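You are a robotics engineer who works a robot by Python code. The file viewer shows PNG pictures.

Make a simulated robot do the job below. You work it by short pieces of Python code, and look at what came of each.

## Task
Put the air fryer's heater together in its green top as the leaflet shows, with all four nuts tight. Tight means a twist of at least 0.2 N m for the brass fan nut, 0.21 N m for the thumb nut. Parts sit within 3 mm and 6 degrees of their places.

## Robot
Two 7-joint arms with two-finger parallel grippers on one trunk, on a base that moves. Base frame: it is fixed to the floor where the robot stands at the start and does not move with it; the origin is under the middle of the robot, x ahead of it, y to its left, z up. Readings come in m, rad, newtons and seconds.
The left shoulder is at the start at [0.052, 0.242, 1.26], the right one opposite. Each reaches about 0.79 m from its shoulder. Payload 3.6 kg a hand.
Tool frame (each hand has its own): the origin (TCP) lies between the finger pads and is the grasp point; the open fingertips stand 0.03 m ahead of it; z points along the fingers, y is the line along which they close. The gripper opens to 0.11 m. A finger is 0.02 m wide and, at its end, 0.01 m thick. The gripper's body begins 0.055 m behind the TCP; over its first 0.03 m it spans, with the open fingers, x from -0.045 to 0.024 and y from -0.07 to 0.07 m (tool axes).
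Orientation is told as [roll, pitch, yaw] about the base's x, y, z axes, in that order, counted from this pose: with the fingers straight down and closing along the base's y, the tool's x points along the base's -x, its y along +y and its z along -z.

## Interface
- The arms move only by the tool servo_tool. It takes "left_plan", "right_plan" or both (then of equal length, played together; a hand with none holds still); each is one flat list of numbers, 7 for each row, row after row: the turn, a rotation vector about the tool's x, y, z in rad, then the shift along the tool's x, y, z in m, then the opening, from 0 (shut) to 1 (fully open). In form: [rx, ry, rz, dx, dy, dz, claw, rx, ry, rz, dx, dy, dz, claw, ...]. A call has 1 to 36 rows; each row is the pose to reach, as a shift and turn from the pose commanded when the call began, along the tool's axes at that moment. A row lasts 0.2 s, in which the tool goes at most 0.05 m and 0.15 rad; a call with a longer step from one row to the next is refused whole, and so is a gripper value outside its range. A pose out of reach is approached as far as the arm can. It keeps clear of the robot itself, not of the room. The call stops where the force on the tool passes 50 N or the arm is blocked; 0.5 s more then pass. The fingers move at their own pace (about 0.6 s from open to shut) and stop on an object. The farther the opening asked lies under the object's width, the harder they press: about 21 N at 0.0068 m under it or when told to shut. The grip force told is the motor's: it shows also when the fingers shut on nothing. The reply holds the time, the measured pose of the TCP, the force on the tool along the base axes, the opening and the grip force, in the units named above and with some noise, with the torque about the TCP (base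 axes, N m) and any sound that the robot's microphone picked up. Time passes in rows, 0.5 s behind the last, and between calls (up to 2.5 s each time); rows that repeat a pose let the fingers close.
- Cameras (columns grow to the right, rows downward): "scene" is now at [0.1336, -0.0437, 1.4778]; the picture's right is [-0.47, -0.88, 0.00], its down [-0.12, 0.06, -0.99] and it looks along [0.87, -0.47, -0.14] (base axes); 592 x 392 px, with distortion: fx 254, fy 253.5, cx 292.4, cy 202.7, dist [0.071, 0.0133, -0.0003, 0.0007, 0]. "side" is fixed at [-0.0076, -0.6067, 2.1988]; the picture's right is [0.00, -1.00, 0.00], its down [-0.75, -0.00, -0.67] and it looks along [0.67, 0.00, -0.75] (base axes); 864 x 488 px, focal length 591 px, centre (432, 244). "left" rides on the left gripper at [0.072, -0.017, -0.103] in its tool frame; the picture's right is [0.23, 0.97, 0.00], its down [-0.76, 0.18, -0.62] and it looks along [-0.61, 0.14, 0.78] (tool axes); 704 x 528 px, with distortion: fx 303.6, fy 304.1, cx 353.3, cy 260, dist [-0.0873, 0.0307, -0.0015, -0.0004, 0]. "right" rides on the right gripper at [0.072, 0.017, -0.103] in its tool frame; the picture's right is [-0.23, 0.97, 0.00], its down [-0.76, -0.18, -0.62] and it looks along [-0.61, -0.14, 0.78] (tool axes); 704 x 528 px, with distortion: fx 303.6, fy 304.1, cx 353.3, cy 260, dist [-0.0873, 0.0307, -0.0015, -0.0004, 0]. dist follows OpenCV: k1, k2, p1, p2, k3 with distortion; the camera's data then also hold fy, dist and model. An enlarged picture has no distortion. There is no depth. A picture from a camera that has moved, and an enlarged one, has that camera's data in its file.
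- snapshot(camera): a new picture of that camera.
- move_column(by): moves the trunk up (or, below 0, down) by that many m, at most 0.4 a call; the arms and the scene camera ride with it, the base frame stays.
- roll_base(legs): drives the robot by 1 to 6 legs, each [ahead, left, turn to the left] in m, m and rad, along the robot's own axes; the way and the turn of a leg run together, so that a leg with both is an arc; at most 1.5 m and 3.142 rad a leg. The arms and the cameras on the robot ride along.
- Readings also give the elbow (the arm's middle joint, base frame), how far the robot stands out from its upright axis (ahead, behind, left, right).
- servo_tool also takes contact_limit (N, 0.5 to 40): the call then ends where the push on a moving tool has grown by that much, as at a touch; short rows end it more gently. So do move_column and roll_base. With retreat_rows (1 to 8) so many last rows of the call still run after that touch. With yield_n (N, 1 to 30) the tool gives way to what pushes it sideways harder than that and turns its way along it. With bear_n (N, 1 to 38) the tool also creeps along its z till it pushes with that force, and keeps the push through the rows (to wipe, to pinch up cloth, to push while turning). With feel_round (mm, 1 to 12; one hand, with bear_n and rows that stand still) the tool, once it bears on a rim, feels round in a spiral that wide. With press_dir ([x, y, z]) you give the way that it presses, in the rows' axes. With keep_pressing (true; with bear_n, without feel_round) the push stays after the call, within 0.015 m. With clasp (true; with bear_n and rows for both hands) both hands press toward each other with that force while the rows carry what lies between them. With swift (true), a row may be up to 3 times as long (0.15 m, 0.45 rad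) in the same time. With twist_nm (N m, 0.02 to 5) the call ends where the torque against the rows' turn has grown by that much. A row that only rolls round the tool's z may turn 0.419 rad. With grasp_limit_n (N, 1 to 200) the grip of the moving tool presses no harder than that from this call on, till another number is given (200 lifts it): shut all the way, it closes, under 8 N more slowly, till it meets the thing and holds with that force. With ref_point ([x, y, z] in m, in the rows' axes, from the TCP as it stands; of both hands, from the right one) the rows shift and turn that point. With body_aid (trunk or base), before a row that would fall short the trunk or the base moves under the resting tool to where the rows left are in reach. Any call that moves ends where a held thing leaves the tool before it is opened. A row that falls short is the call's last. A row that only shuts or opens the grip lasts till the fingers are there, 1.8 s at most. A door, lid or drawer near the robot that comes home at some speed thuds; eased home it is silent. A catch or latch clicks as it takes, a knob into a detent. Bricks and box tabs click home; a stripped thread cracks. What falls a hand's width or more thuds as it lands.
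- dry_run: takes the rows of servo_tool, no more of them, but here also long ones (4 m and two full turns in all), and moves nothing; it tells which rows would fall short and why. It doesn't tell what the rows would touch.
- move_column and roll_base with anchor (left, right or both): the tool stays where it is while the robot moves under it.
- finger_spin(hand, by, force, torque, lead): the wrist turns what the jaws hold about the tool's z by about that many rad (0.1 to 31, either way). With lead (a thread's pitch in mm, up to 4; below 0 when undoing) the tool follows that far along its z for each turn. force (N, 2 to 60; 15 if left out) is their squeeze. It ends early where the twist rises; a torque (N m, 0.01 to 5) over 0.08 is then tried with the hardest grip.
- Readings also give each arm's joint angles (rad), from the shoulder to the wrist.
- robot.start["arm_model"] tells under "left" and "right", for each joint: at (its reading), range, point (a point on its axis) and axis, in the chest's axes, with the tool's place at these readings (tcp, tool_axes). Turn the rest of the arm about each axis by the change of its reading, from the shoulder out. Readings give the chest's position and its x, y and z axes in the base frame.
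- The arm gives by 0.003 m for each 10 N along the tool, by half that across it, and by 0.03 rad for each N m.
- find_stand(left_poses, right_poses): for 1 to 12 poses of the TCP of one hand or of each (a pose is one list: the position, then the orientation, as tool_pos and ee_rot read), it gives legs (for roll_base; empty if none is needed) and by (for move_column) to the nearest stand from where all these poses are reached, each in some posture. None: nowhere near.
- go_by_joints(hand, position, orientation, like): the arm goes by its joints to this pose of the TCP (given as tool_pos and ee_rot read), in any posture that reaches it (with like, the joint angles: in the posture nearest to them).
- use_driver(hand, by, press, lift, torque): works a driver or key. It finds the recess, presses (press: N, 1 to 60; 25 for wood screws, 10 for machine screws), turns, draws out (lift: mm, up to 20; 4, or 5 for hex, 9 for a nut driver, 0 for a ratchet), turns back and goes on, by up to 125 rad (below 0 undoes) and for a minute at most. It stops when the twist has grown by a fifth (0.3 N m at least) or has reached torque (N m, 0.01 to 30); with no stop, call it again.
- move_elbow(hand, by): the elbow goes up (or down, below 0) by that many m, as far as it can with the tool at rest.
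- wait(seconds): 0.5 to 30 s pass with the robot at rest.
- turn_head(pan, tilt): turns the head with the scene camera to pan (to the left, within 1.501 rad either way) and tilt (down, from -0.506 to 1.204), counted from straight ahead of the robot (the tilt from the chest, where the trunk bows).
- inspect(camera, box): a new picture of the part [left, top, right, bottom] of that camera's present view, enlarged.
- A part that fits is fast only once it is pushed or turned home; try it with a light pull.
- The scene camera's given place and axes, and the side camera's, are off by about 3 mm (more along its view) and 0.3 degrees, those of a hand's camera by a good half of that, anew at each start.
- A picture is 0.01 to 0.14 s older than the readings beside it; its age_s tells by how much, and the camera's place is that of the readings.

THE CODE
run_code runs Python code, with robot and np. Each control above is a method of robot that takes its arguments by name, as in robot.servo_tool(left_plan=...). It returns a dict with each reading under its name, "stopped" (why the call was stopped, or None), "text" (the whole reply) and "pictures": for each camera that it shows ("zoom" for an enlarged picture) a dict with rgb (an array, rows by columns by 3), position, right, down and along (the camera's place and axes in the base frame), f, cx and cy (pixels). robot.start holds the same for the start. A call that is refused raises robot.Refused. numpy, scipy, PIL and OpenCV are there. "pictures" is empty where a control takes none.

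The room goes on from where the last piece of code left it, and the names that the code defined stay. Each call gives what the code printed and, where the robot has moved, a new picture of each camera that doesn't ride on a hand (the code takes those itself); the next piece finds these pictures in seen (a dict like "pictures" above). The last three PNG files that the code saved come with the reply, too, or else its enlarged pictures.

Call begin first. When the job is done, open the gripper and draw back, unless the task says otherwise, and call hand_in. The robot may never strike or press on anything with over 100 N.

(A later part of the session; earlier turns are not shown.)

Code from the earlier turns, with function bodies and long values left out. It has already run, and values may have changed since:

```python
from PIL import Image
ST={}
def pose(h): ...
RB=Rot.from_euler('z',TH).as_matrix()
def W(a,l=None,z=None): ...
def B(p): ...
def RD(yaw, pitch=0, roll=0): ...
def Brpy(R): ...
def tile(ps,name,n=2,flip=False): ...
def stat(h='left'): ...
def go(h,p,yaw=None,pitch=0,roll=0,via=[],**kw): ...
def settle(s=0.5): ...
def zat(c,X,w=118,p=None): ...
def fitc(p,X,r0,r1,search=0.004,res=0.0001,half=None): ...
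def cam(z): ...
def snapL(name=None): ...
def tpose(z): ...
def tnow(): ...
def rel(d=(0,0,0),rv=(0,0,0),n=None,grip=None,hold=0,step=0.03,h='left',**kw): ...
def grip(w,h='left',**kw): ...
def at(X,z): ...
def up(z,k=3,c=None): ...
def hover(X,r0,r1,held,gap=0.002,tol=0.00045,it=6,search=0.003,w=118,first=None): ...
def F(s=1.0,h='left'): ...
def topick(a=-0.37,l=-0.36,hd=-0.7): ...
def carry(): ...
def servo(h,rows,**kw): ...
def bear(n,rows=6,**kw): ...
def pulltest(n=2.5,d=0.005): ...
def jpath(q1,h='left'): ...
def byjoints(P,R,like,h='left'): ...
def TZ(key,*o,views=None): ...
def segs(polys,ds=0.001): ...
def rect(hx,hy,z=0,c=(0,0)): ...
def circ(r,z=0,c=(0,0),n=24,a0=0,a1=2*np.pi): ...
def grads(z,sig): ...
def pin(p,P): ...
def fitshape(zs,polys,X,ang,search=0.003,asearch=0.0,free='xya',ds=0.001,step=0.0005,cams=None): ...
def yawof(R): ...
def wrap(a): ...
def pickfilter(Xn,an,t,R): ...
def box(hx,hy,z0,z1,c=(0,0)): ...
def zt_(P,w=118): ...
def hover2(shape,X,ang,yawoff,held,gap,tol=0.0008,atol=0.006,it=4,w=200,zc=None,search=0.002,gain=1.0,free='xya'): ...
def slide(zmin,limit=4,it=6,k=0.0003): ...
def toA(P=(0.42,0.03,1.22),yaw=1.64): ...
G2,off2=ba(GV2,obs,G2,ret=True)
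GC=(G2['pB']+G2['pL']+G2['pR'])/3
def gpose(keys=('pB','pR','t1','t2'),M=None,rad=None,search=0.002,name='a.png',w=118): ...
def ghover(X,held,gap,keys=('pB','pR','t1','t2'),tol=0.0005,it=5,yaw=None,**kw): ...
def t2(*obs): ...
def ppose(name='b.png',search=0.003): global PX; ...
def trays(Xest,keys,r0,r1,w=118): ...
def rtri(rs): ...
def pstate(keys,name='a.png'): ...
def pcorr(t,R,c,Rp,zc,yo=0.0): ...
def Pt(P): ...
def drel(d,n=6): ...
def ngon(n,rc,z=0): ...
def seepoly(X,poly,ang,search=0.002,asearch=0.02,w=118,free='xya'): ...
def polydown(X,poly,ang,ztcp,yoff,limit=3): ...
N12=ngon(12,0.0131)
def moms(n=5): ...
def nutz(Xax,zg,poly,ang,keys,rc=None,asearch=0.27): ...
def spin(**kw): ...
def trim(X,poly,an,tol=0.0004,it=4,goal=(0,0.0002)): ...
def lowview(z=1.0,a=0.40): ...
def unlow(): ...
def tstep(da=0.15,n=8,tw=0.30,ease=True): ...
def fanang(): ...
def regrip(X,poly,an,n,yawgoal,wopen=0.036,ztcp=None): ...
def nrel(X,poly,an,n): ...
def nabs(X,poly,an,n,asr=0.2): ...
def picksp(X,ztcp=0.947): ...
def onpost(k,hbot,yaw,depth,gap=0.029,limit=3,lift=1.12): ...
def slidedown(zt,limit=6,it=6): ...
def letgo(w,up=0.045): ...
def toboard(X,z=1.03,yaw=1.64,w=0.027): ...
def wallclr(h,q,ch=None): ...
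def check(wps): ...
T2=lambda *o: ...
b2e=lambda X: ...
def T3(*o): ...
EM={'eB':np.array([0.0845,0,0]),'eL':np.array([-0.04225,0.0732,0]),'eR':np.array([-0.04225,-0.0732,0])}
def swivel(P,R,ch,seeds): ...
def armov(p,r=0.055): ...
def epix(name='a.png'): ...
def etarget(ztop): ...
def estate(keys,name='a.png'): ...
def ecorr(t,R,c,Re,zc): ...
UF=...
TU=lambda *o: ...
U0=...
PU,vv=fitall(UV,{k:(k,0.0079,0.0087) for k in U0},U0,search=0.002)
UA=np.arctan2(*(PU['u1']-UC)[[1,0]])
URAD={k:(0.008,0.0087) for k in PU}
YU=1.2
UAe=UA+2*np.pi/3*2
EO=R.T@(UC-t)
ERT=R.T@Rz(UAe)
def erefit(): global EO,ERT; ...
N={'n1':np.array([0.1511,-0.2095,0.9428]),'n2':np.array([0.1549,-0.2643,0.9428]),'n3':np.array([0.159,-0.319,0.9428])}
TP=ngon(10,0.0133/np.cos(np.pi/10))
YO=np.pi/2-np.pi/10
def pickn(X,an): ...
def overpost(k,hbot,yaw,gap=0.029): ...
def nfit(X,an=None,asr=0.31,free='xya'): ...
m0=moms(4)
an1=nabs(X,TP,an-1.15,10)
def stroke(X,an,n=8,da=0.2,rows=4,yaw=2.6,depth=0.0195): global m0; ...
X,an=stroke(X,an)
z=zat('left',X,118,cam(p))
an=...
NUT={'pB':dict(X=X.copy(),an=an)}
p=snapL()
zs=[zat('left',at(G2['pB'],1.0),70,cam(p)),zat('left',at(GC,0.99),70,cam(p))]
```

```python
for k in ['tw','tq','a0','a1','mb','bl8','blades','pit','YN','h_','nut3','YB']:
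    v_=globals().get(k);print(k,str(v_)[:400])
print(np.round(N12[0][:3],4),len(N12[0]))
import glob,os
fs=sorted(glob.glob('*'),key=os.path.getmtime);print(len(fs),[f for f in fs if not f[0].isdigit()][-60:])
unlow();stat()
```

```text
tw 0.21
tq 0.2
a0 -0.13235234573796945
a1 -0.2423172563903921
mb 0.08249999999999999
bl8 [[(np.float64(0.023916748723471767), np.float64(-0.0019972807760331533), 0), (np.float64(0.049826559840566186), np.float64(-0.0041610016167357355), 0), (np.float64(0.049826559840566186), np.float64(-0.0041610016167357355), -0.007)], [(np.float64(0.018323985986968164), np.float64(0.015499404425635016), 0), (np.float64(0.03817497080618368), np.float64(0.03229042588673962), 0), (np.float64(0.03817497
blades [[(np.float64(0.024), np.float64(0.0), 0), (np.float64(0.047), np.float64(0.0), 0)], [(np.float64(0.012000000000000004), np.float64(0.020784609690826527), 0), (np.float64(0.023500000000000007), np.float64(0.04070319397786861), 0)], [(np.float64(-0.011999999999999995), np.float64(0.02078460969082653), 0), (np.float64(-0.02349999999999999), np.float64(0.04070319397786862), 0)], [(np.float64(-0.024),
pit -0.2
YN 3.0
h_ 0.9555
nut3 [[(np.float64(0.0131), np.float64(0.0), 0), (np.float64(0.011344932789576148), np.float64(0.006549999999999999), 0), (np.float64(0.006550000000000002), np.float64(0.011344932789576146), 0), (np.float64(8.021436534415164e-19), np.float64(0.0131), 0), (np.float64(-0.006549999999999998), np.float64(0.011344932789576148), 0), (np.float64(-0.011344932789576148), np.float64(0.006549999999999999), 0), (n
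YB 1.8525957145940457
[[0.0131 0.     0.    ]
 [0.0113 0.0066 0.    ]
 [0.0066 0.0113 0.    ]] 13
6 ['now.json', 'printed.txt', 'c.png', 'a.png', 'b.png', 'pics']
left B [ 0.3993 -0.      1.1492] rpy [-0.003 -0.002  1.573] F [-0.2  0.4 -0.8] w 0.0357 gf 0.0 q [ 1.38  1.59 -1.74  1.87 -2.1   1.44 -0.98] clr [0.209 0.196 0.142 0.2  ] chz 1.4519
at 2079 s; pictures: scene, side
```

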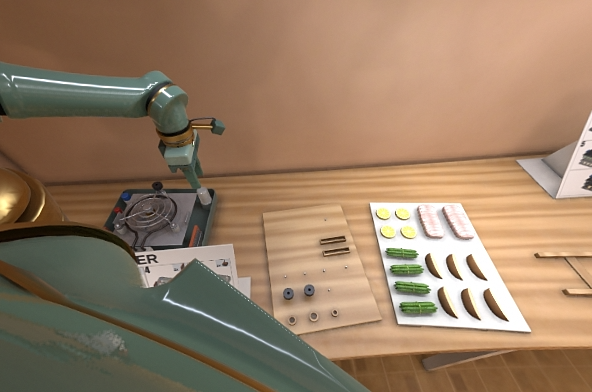

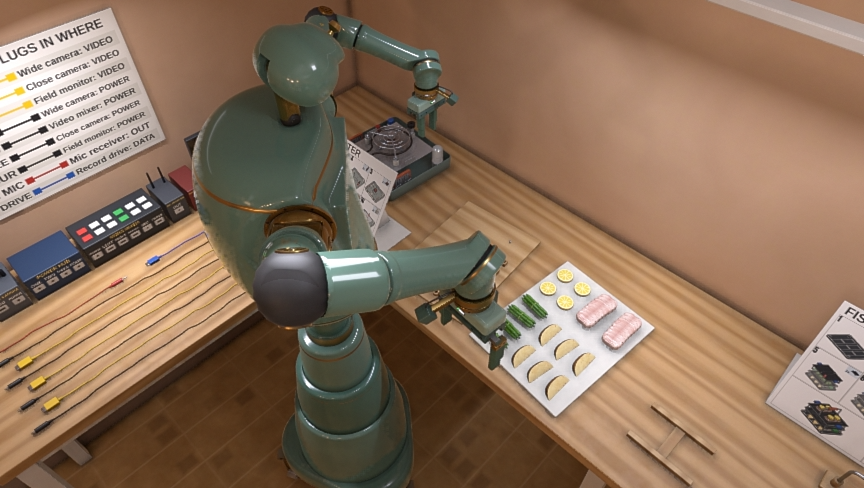

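```python
X=NUT['pB']['X'];an=NUT['pB']['an']
st=2*np.pi/10;y=an+st/2+np.pi/2;y=y+st*np.round((1.9-y)/st)
go('left',at(X,1.075),y,via=[(W(X[0],X[1]-0.02,1.14),None)],grip=0.038/0.11)
X,an,t,R,v,z=polydown(X,TP,an,1.0425,y-an)
X,an,t,R,v,z=trim(X,TP,an);print(X,an,t)
m0=moms(6);grip(0);print(F(0.5),moms(3)-m0);an=nabs(X,TP,an,10,asr=0.03)
for i in range(5):
    r,m=tstep(-0.03,2,0.4,ease=False);a2=nabs(X,TP,an,10,asr=0.05);print('     nut %.3f'%(an-a2));an=a2
```

```text
in tool [ 0.53 -0.51 18.89] dyaw 0.001 [0.4895 0.1599 1.0425] [ 0.4 -0.3 -0. ]
trim [ 0.07 -0.41 18.9 ] [-0.0039 -0.0022]
trim [-0.01 -0.3  19.64] [ 0.0041 -0.0031]
trim [ 0.12  0.51 19.36] [-0.0043  0.0061]
[0.4899 0.1609 1.0236] -6.167461141743506 [0.4904 0.1611 1.043 ]
[-0.893  -0.0781  0.26  ] [-0.0299  0.0313  0.0133]
yaw 2.026 turned -0.033 twist -0.147 -0.027 -0.017 [-0.7  0.   0.8] w 0.0268 []
     nut -0.035
yaw 2.057 turned -0.031 twist -0.157 -0.047 -0.037 [-0.5  2.8  1.1] w 0.0268 []
     nut -0.023
yaw 2.085 turned -0.028 twist -0.137 0.003 -0.032 [-0.6  1.1  1. ] w 0.0268 []
     nut -0.028
yaw 2.111 turned -0.026 twist -0.107 -0.027 -0.022 [-0.5 -0.1  1.2] w 0.0268 []
     nut -0.017
yaw 2.148 turned -0.037 twist -0.117 -0.027 -0.037 [-0.6  0.8  3.5] w 0.0268 []
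     nut -0.023
at 2105 s; pictures: scene, side, 3822_zoom.png, 3828_zoom.png, 3834_zoom.png
```

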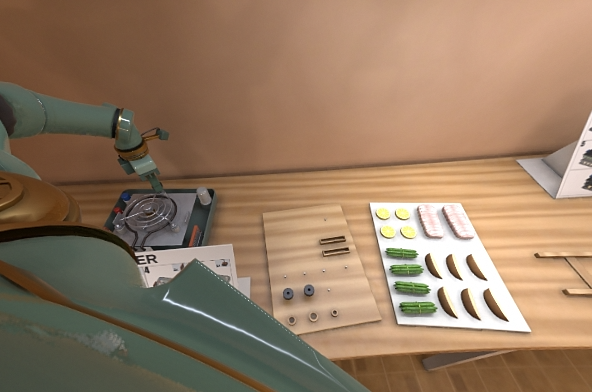

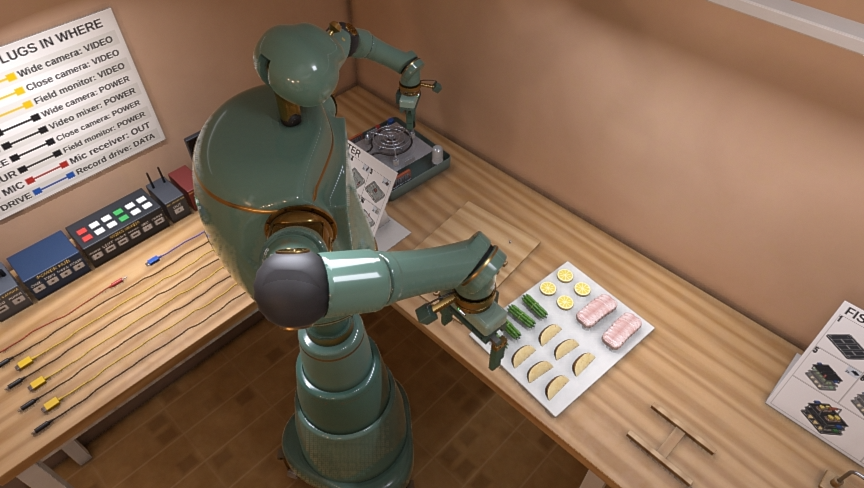

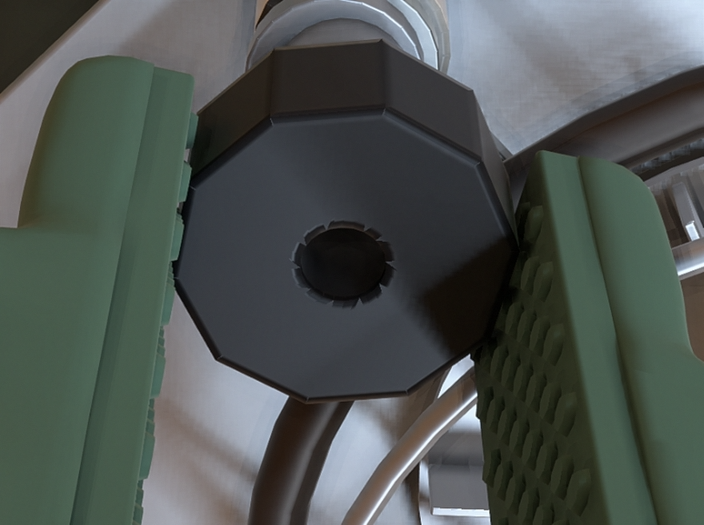

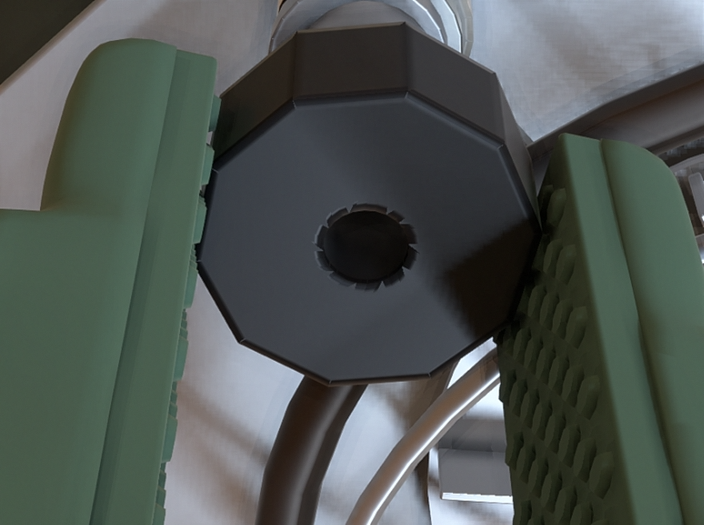

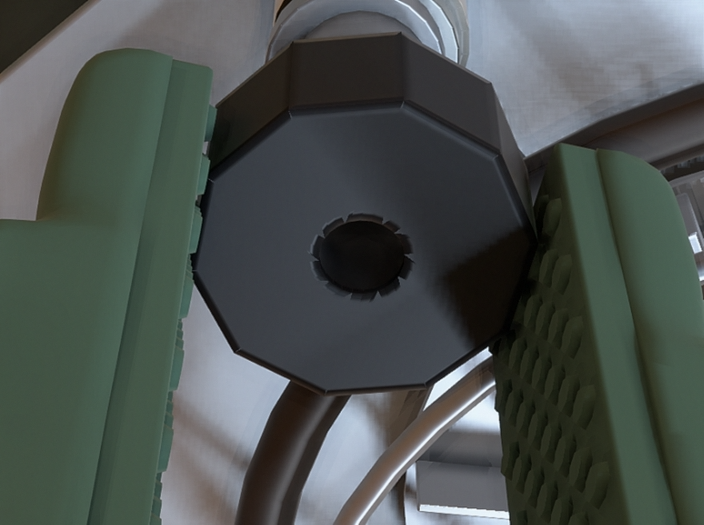

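```python
def nang(X,an,poly=None,k=3,asr=0.04):
    poly=poly or TP;o=[]
    for i in range(k):
        if i: settle(0.5)
        an=nabs(X,poly,an,10,asr=asr if i==0 else 0.0);o.append(an)
    return float(np.mean(o))
def fstep(da,n=1,**kw):
    r=servo('left',[[0,0,da*i/n,0,0,0,0] for i in range(1,n+1)],**kw);return (np.array(r['left_moment'])@RB-m0)[2],r
an=nang(X,an);aref=an;LOG=[]
for i in range(14):
    m1,r=fstep(0.015,1,twist_nm=0.4);m2=(moms(3)-m0)[2];a2=nang(X,an,k=2);an=a2
    print('yaw %.3f nut %.3f m1 %.3f m2 %.3f'%(Brpy(pose('left')[1])[2],aref-an,m1,m2),r['left_grip_width'])
print(aref,an)
```

```text
yaw 2.133 nut 0.005 m1 0.113 m2 0.053 0.0268
yaw 2.117 nut 0.026 m1 0.143 m2 0.080 0.0268
yaw 2.104 nut 0.036 m1 0.153 m2 0.077 0.0268
yaw 2.088 nut 0.052 m1 0.123 m2 0.060 0.0268
yaw 2.071 nut 0.064 m1 0.163 m2 0.083 0.0268
yaw 2.056 nut 0.083 m1 0.173 m2 0.100 0.0268
yaw 2.045 nut 0.090 m1 0.173 m2 0.077 0.0268
yaw 2.027 nut 0.110 m1 0.193 m2 0.103 0.0268
yaw 2.011 nut 0.129 m1 0.163 m2 0.003 0.0268
yaw 2.002 nut 0.125 m1 0.133 m2 0.093 0.0268
yaw 1.990 nut 0.148 m1 0.253 m2 0.223 0.0268
yaw 1.978 nut 0.140 m1 0.293 m2 0.280 0.0268
yaw 1.957 nut 0.133 m1 0.273 m2 0.233 0.0268
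yaw 1.947 nut 0.136 m1 0.303 m2 0.240 0.0268
-6.026894716332883 -6.163251236440816
at 2141 s; pictures: scene, side, 3960_zoom.png, 3966_zoom.png, 3969_zoom.png
```

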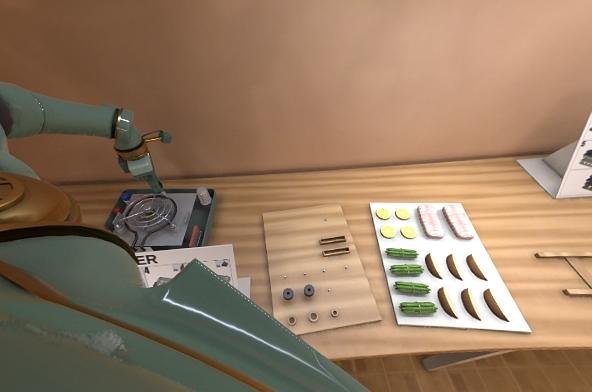

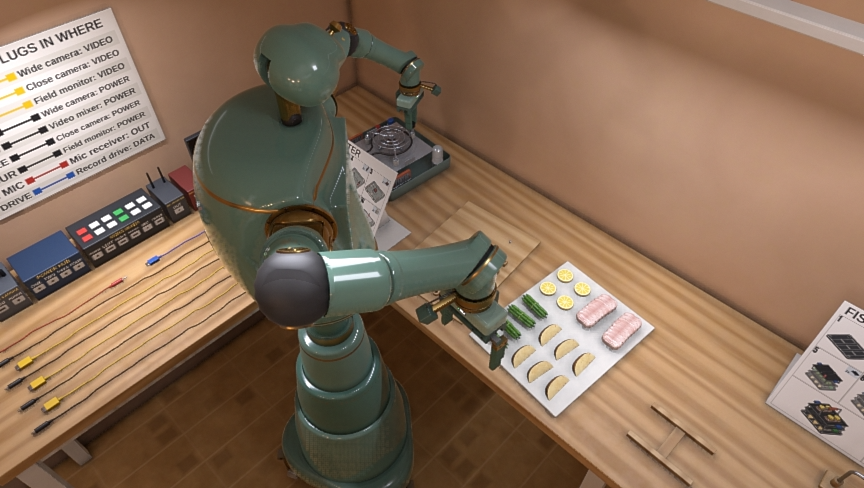

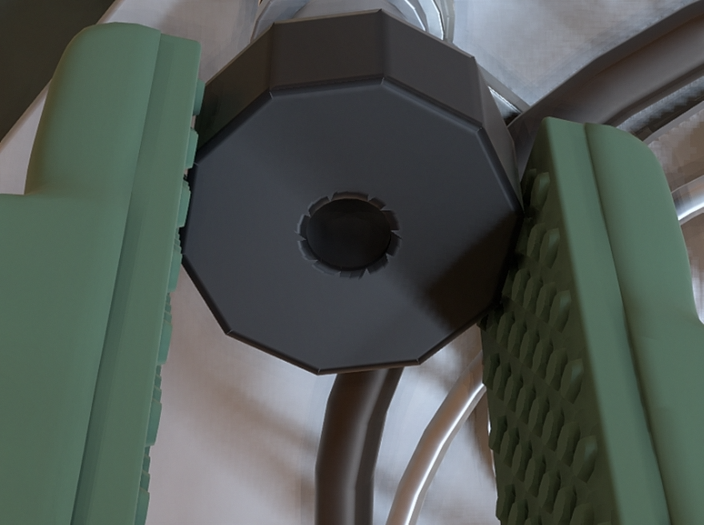

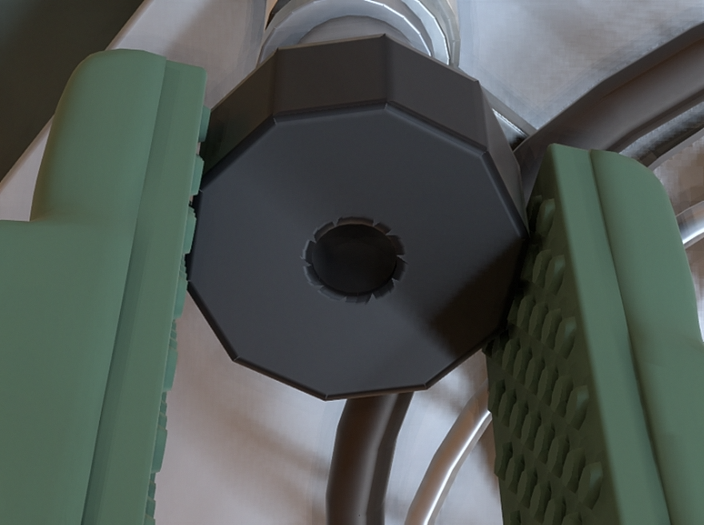

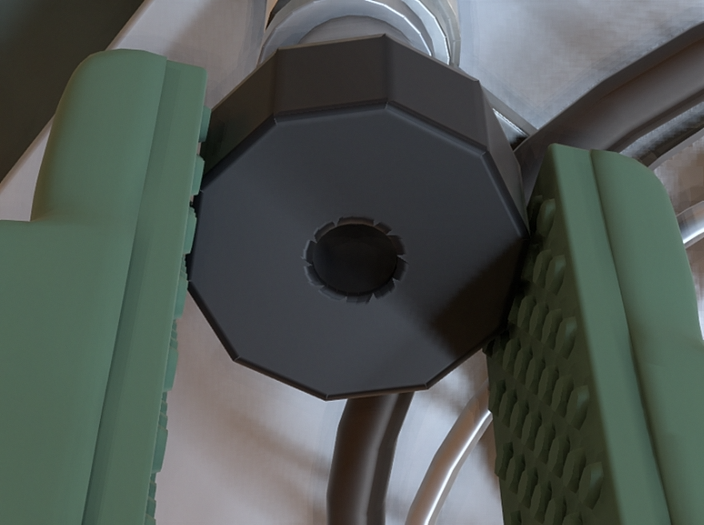

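```python
print('U0',U0,'\nPU',PU,'\nYU',YU,UA,UAe,'EO',EO,'ERT',ERT.round(3),'EM',EM)
NUT['pB']['stop']=-6.165
X,an,t,R,v,z=regrip(X,TP,an,10,0.9)
m0=moms(3);grip(0)
for i in range(2):
    r,m=tstep(-0.94,8,0.4)
an=nabs(X,TP,an+1.85,10);print(an)
X,an,t,R,v,z=regrip(X,TP,an,10,0.9)
m0=moms(3);grip(0)
for i in range(2):
    r,m=tstep(-0.94,8,0.4)
an=nabs(X,TP,an+1.85,10);print(an);stat()
```

```text
U0 {'u1': array([ 0.5171, -0.8749,  0.8997]), 'u2': array([ 0.5898, -1.0052,  0.9012]), 'u3': array([ 0.4419, -1.0036,  0.904 ])} 
PU {'u1': array([ 0.5161, -0.8766,  0.9046]), 'u2': array([ 0.5888, -1.0046,  0.9046]), 'u3': array([ 0.4417, -1.0035,  0.9048])} 
YU 1.2 1.5640653375248237 5.752855542311214 EO [0.0004 0.0003 0.049 ] ERT [[ 0.155 -0.988  0.   ]
 [-0.988 -0.155 -0.001]
 [ 0.001 -0.    -1.   ]] EM {'eB': array([0.0845, 0.    , 0.    ]), 'eL': array([-0.0423,  0.0732,  0.    ]), 'eR': array([-0.0423, -0.0732,  0.    ])}
trim [-0.74 -0.17 18.18] [ 0.0033 -0.0009]
trim [-1.01 -0.29 19.07] [0.0033 0.0002]
trim [-0.3   0.55 19.  ] [0.0032 0.0001]
yaw 1.690 turned -0.941 twist -0.130 -0.050 -0.040 [-2.7  1.   0.4] w 0.027 []
yaw 2.634 turned -0.944 twist -0.090 -0.040 -0.045 [-3.5 -2.2  0.6] w 0.027 []
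-4.429356495497543
trim [ 0.32 -0.22 18.02] [-0.0123  0.0002]
trim [-0.76  0.44 17.54] [ 0.0018 -0.0017]
trim [-0.41  0.75 18.53] [ 0.0013 -0.0019]
yaw 1.532 turned -0.937 twist -0.070 0.000 -0.015 [ 2.4 -0.4  1.4] w 0.0266 []
yaw 2.474 turned -0.942 twist -0.070 -0.030 0.000 [-1.1  0.3  1.2] w 0.0266 []
-2.6933472204962623
left B [0.4893 0.1605 1.0417] rpy [-0.003  0.001  2.474] F [-1.6  0.2  2. ] w 0.0266 gf 21.3 q [ 1.01  1.41 -1.76  1.02 -1.48  1.04 -0.76] clr [0.18  0.17  0.21  0.333] chz 1.4514
at 2175 s; pictures: scene, side, 4010_zoom.png, 4014_zoom.png, 4029_zoom.png
```

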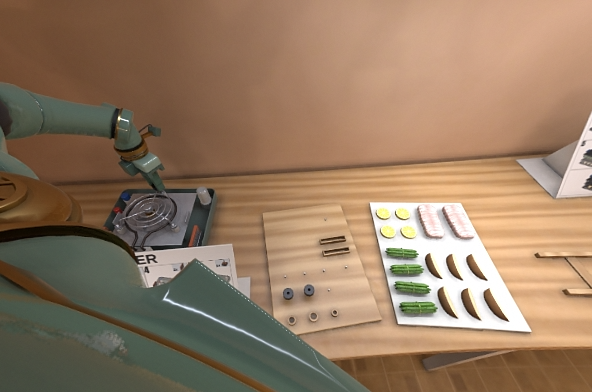

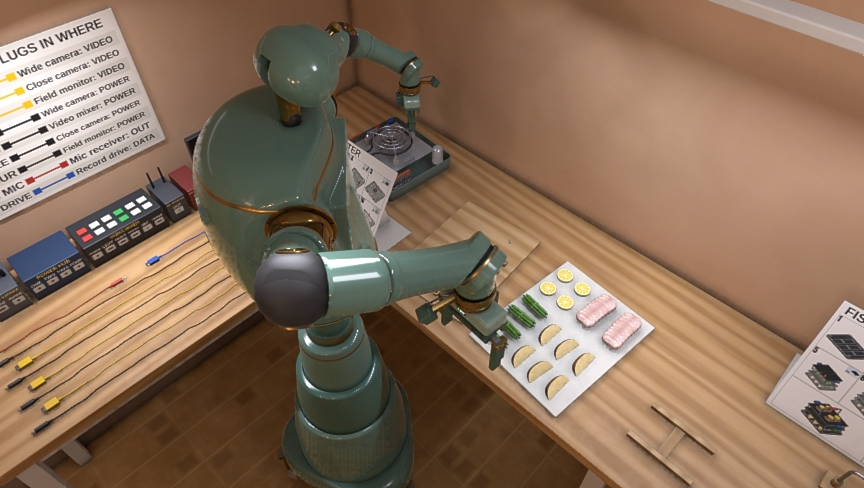

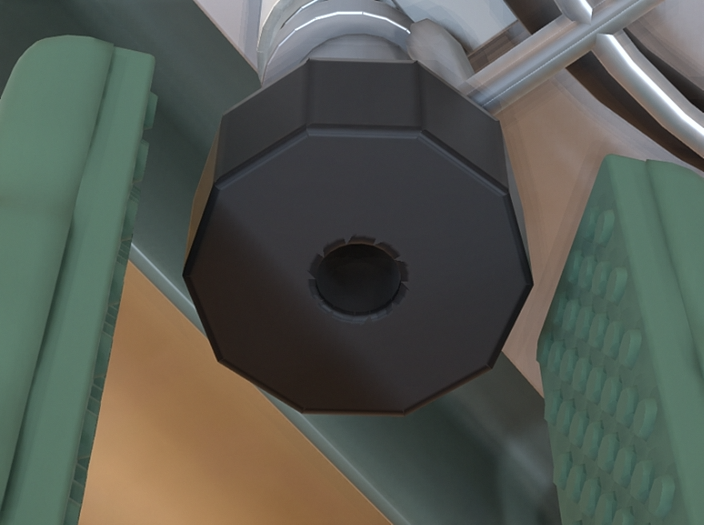

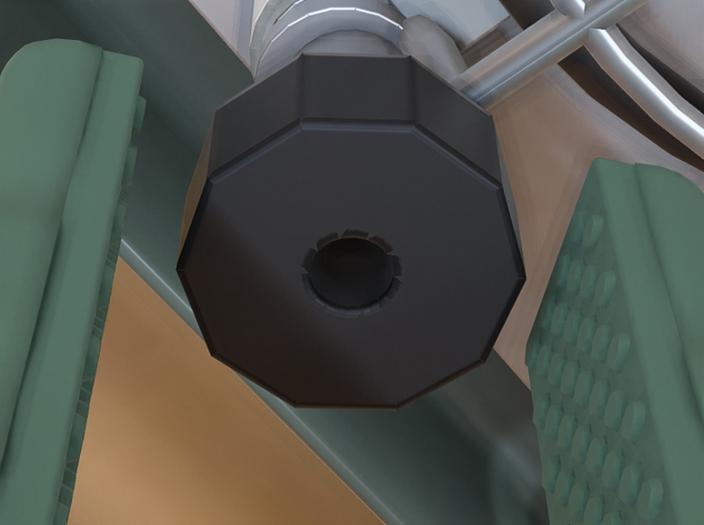

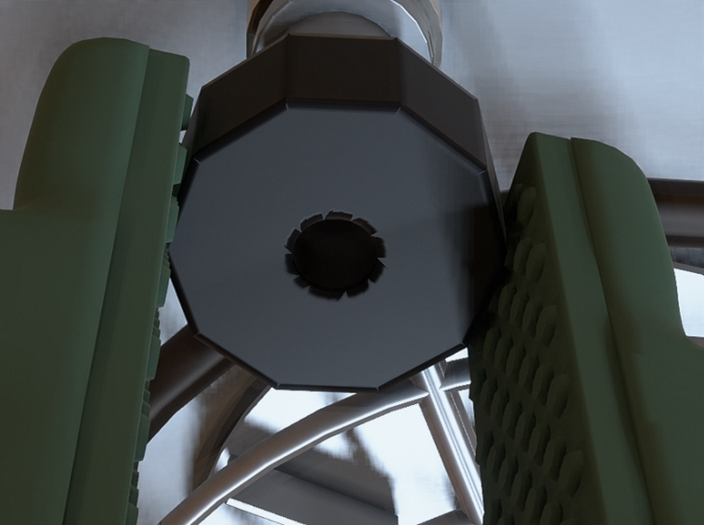

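```python
X=at(X,1.0242)
grip(0.036);settle(0.5);rel((0,0,0.0015))
X,an,t,R,v,z=regrip(X,TP,an,10,2.2)
r=spin(by=-16.0,force=15,lead=-1.0)
X=at(X,1.0267)
Xz,an,v=nfit(X,free='xyza');print(Xz,an);Image.fromarray(v).save('a.png')
```

```text
trim [-0.37  0.19 19.04] [0.0043 0.0005]
fingers rolled: -16.005
strokes: 6
left B [0.4889 0.1605 1.0456] rpy [ 0.007  0.014 -0.516] F [-0.1  0.   0.7] w 0.0421 gf 0.0 q [ 0.5   1.39 -1.07  1.02 -1.73  1.19  2.53] clr [0.162 0.155 0.211 0.211] chz 1.4514
[0.4894 0.1609 1.0257] -1.765311091149409
at 2238 s; pictures: scene, side, a.png
```

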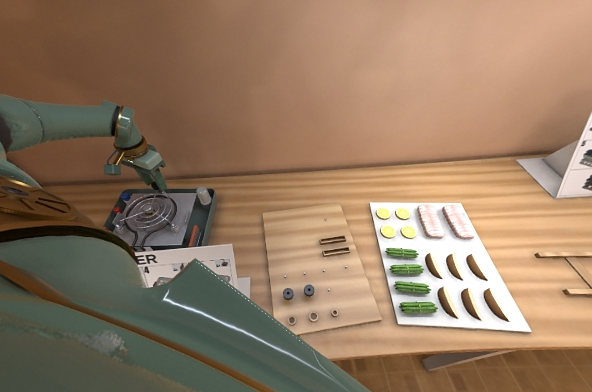

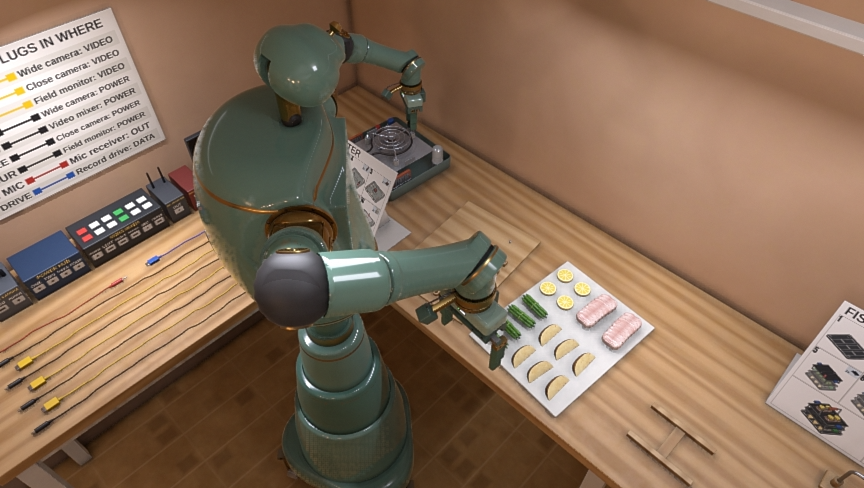

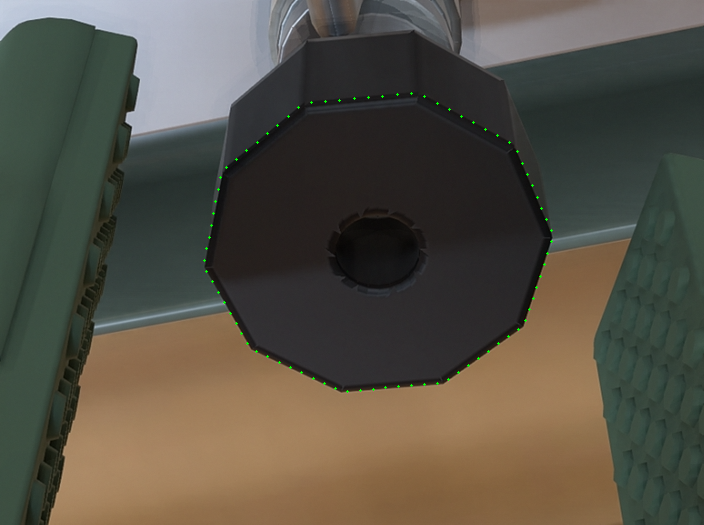

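```python
def uyaw():
    y=Brpy(pose('left')[1])[2];ref=ST['left_joint angles'][6]+3.0
    return y+2*np.pi*np.round((ref-y)/(2*np.pi))
def regrip(X,poly,an,n,yawgoal,wopen=0.036,ztcp=None):
    grip(wopen);settle(0.5)
    st=2*np.pi/n;y=an+st/2+np.pi/2;y=y+st*np.round((yawgoal-y)/st);cur=uyaw()
    rel((0,0,0),rv=(0,0,y-cur),n=max(1,int(abs(y-cur)/0.14)+1))
    return trim(X,poly,an,it=3)
print(uyaw())
X=at(X,1.0262)
free=False
for i in range(6):
    X,an,t,R,v,z=regrip(X,TP,an,10,0.9)
    grip(0);settle(0.5);zb=tnow()[0][2]
    rows=[[0,0,-1.885*j/14,0,0,-0.0003*j/14,0] for j in range(1,15)];servo('left',rows)
    an=an+1.885;X=X+[0,0,0.0003]
    r=rel((0,0,0.003),n=4,contact_limit=3);f=F(0.5);dz=tnow()[0][2]-zb;print('pull',f.round(1),dz)
    if not r['stopped'] and dz>0.002: free=True;break
    an=nabs(X,TP,an,10)
print(free);stat()
p=snapL();z=zat('left',X,118,cam(p));tile([p,z],'a.png',2)
```

```text
5.767185307179586
trim [-1.6  -0.07 21.28] [-0.0162 -0.0096]
trim [ 0.98  0.54 20.8 ] [ 0.0014 -0.0015]
trim [-0.05 -0.51 20.52] [ 0.0019 -0.0012]
STOPPED: stopped in row 4 (left hand): the force on the tool changed by as much as was asked; the commanded pose now li
pull [-0.9 -0.5  0. ] 0.00032368078997468963
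trim [ 0.41  0.11 21.08] [0.006  0.0002]
trim [-1.    0.87 21.22] [-0.0045  0.0024]
trim [ 0.4  -0.67 20.98] [0.0047 0.0019]
STOPPED: stopped in row 4 (left hand): the force on the tool changed by as much as was asked; the commanded pose now li
pull [-2.7 -1.2  1.2] -0.0003943381922590916
trim [ 0.29 -0.56 21.45] [ 0.0042 -0.0057]
trim [ 0.64  0.36 20.78] [0.0049 0.0047]
trim [-0.2   0.3  21.43] [0.0002 0.0008]
STOPPED: stopped in row 4 (left hand): the force on the tool changed by as much as was asked; the commanded pose now li
pull [ 1.8 -0.6 -0.5] -0.0005342143624600393
trim [ 0.02 -0.07 21.38] [0.0043 0.0054]
STOPPED: stopped in row 4 (left hand): the force on the tool changed by as much as was asked; the commanded pose now li
pull [-0.4  0.3  0.6] 0.0005916736103772635
trim [ 0.06 -0.03 21.63] [ 0.0033 -0.0014]
pull [-0.2 -0.5 -0.2] 0.002700358380676615
True
left B [0.4886 0.1616 1.0516] rpy [0.002 0.    2.615] F [ 0.8 -0.1  0.3] w 0.0267 gf 21.1 q [ 0.39  1.41 -0.94  1.04 -1.74  1.2  -0.63] clr [0.163 0.156 0.211 0.338] chz 1.4515
at 2304 s; pictures: scene, side, a.png
```

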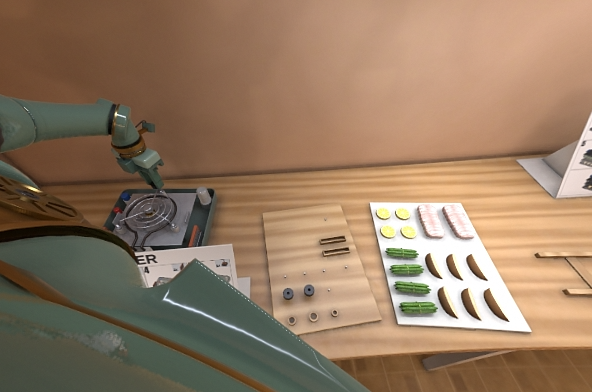

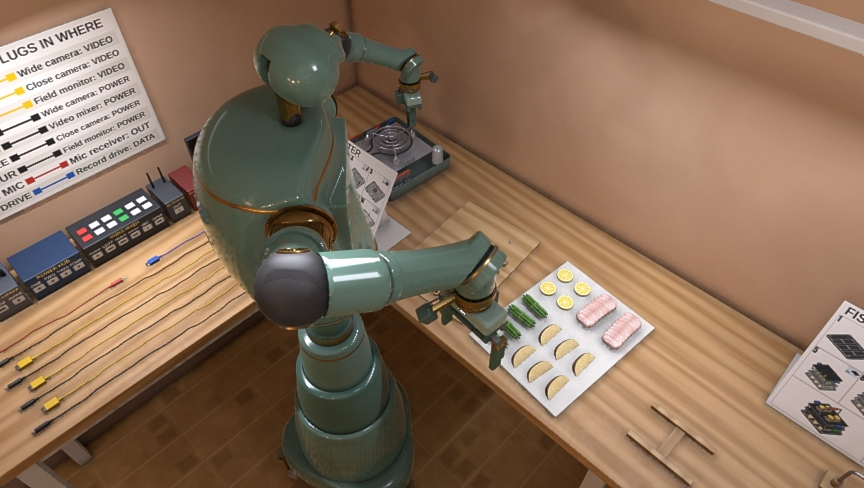

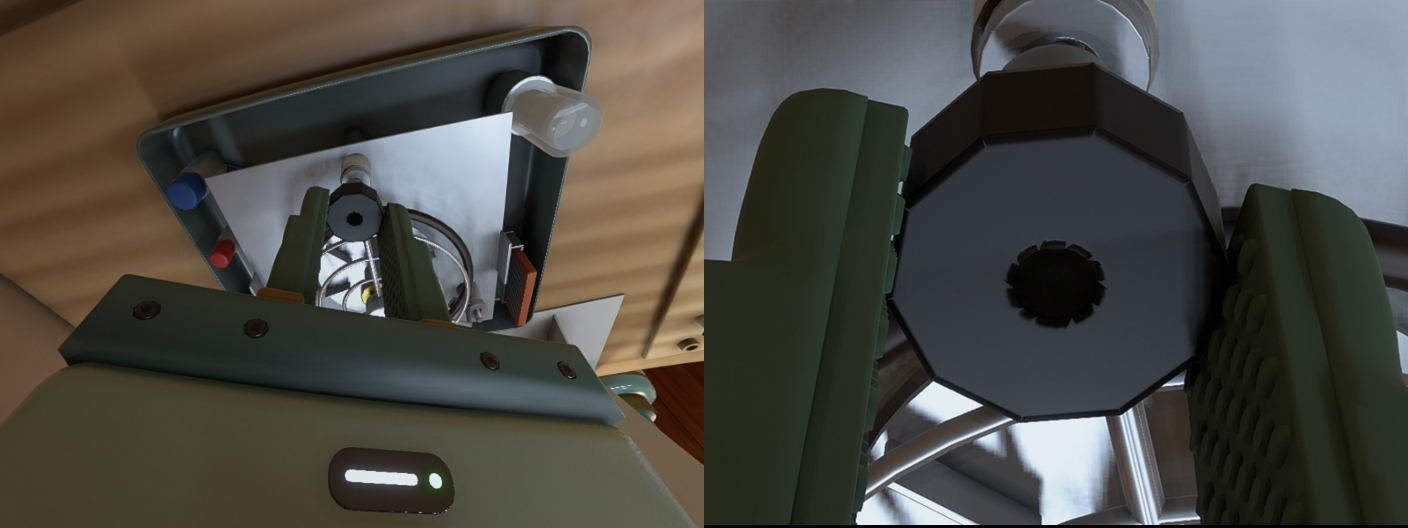

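```python
r=rel((0,0,0.012),n=6,contact_limit=3);assert not r['stopped'];rel((0,0,0.04))
def heldnut(hz):
    h=np.array([0,0,hz]);z=zt_(h);t,R=tpose(z);yw=Brpy(RB@R)[2]
    Xn,a2,vis=fitshape(z,TP,t+R@h,yw-YO,search=0.0015,asearch=0.05,free='xyza',ds=0.0006)
    h=R.T@(Xn-t);print('held',(h*1000).round(2),a2-yw);return h,vis[0]
HN,v=heldnut(0.0213);hb=HN+[0,0,0.0318]
go('left',(0.42,0.03,1.22),1.64,via=[(W(0.47,0.14,1.15),None)])
toA()
P3=np.array([0.1575,-0.3187,0.925])
go('left',at(P3,1.02),1.33,via=[(W(0.38,-0.25,1.16),None),(W(P3[0],P3[1],1.12),RD(1.33))]);settle();stat()
p=snapL();z=zat('left',P3,118,cam(p));tile([v,z],'a.png',2);zp1=z
```

```text
held [ 0.31  0.2  21.15] -1.2481836804115984
jpath min [0.4171 0.0298 1.2184] max [0.4202 0.0496 1.2237] clr [0.1973 0.1974 0.1603 0.2514]
None
left B [0.4196 0.0302 1.2217] rpy [0.002 0.002 1.642] F [ 1.2 -1.1  1. ] w 0.0267 gf 21.4 q [ 1.73  1.68 -1.83  1.83 -2.16  1.77 -1.2 ] clr [0.209 0.209 0.163 0.254] chz 1.4509
left B [ 0.1591 -0.3179  1.0173] rpy [ 0.001 -0.003  1.329] F [ 1.   0.1 -0.2] w 0.0267 gf 21.3 q [ 1.23  0.48 -1.95  1.83 -2.44  1.38  0.02] clr [0.131 0.086 0.129 0.247] chz 1.4469
at 2317 s; pictures: scene, side, a.png
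```

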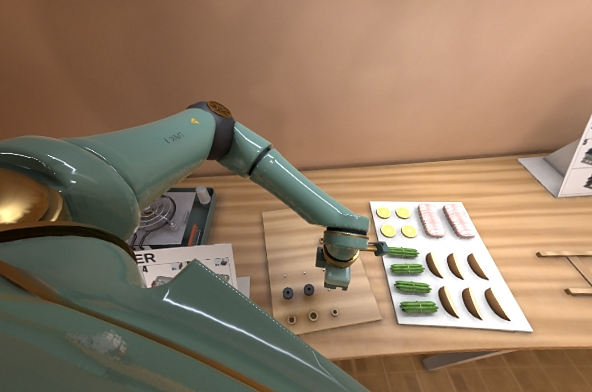

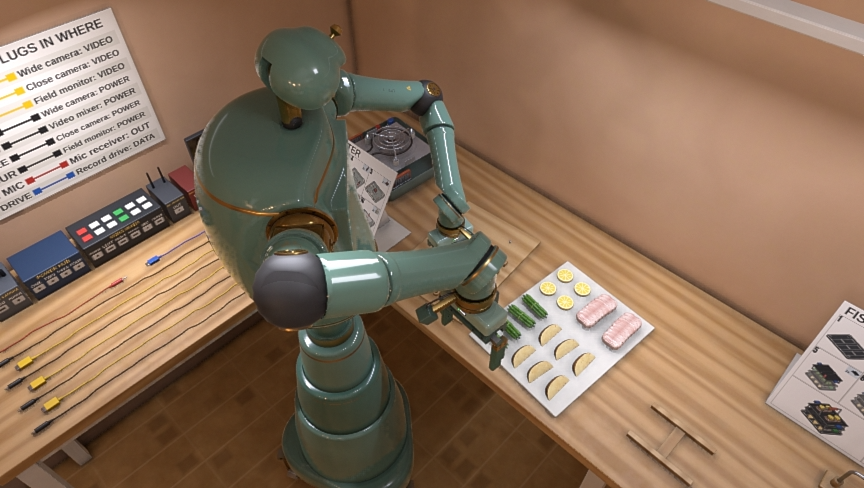

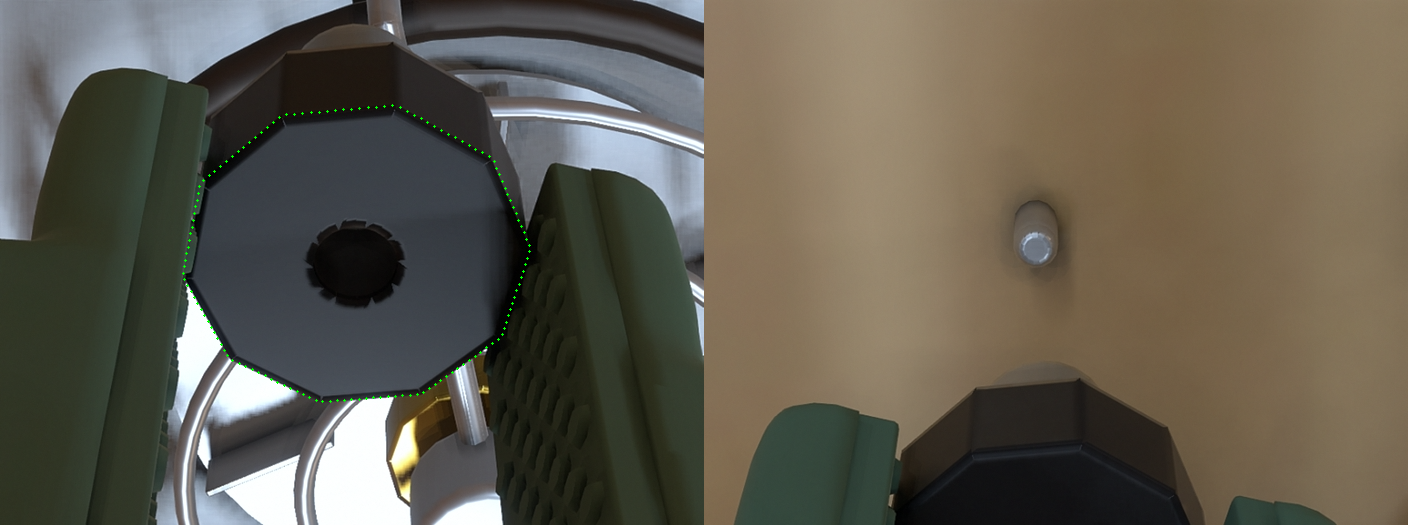

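```python
def rayz(z,u,v,zz):
    c=cam(z);d=np.array(c['along'])+np.array(c['right'])*(u-c['cx'])/c['f']+np.array(c['down'])*(v-c['cy'])/c['f'];o=np.array(c['position'])
    return B(o+d*(zz-o[2])/d[2])
b=rayz(zp1,332,221,0.911);print(b)
for zz in (0.918,0.92,0.922,0.924,0.926): print(zz,rayz(zp1,334.5,248,zz))
```

```text
[ 0.1597 -0.3189  0.911 ]
0.918 [ 0.1594 -0.3182  0.918 ]
0.92 [ 0.1594 -0.319   0.92  ]
0.922 [ 0.1594 -0.3197  0.922 ]
0.924 [ 0.1594 -0.3205  0.924 ]
0.926 [ 0.1594 -0.3212  0.926 ]
at 2317 s; pictures: none, as the robot has not moved
```

```python
P3=np.array([0.1594,-0.319,0.920])
c,t,R,v,z=hover(P3,0.001,0.0016,hb,gap=0.029,tol=0.0007,it=4)
d=c-(t+R@hb);z0=t[2]+d[2]
rel((d[0],d[1],d[2]+0.003),n=4,contact_limit=3)
r=rel((0,0,-0.015),n=15,contact_limit=3);f=F(0.6);print('sunk %.1f'%((z0-tnow()[0][2])*1000),f,tnow()[0]);Image.fromarray(v).save('a.png')
```

```text
hover [  0.25  -1.42 -43.62] r 1.73 c [ 0.1594 -0.3197  0.92  ] tilt [-0.0006  0.0033]
hover [  0.3    1.66 -30.53] r 1.59 c [ 0.1585 -0.3194  0.92  ] tilt [-0.      0.0029]
hover [ -0.57   0.28 -28.93] r 1.49 c [ 0.1583 -0.3192  0.92  ] tilt [-0.0001  0.0037]
STOPPED: stopped in row 13 (left hand): the force on the tool changed by as much as was asked; the commanded pose now l
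sunk 8.4 [-0.0105  0.46    0.99  ] [ 0.158  -0.3183  0.9645]
at 2325 s; pictures: scene, side, a.png
```

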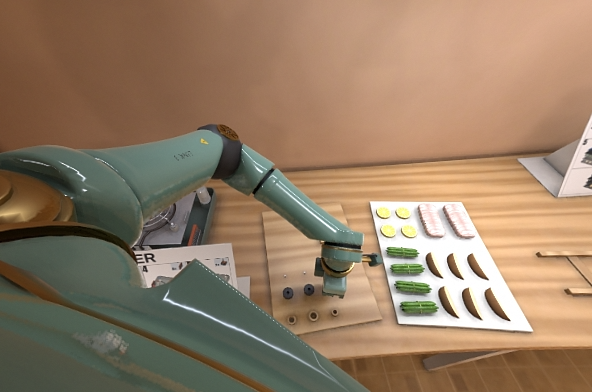

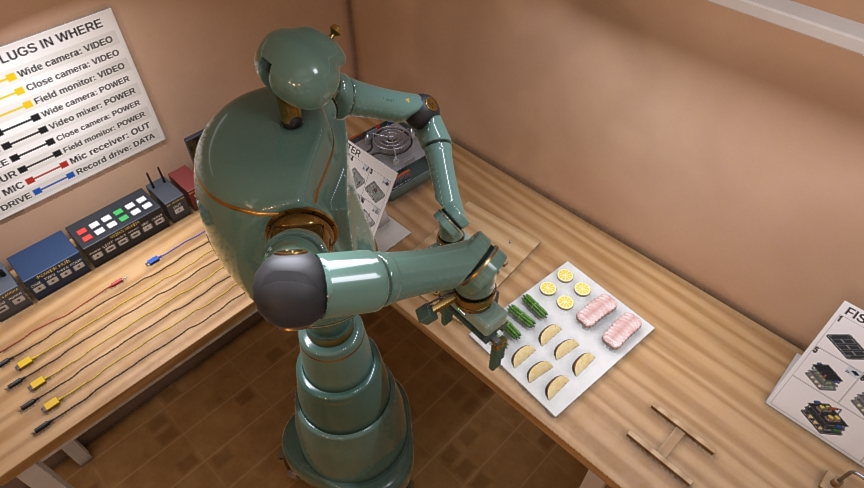

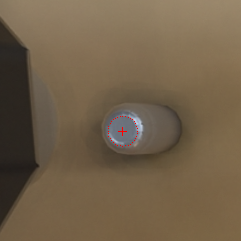

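```python
letgo(0.038,up=0.05)
z=zat('left',N['n3'],118)
p=B(pose('left')[0])
go('left',(0.40,-0.08,1.15),1.645,via=[(W(p[0],p[1],1.08),None),(W(0.30,-0.25,1.13),None)],grip=0.032/0.11)
print(URAD,[ (k,np.round(v_,4)) for k,v_ in UF.items()] if isinstance(UF,dict) and False else '')
KX=at(GC,1.020)
go('left',at(KX,1.085),1.645,via=[(W(GC[0],GC[1]-0.02,1.14),None)]);settle()
z2=zat('left',KX,118);c,r,v=fitc(cam(z2),KX,0.009,0.0104,0.003);print(c,r)
tile([z,z2,v],'a.png',2);stat()
```

```text
{'u1': (0.008, 0.0087), 'u2': (0.008, 0.0087), 'u3': (0.008, 0.0087)} 
[0.4048 0.167  1.02  ] 0.009379526923754804
left B [0.4072 0.168  1.0842] rpy [0.001 0.003 1.648] F [-0.4 -0.5 -0.2] w 0.0316 gf 0.0 q [ 1.55  1.8  -2.1   1.57 -1.88  1.18 -1.35] clr [0.192 0.149 0.138 0.198] chz 1.4409
at 2335 s; pictures: scene, side, a.png
```

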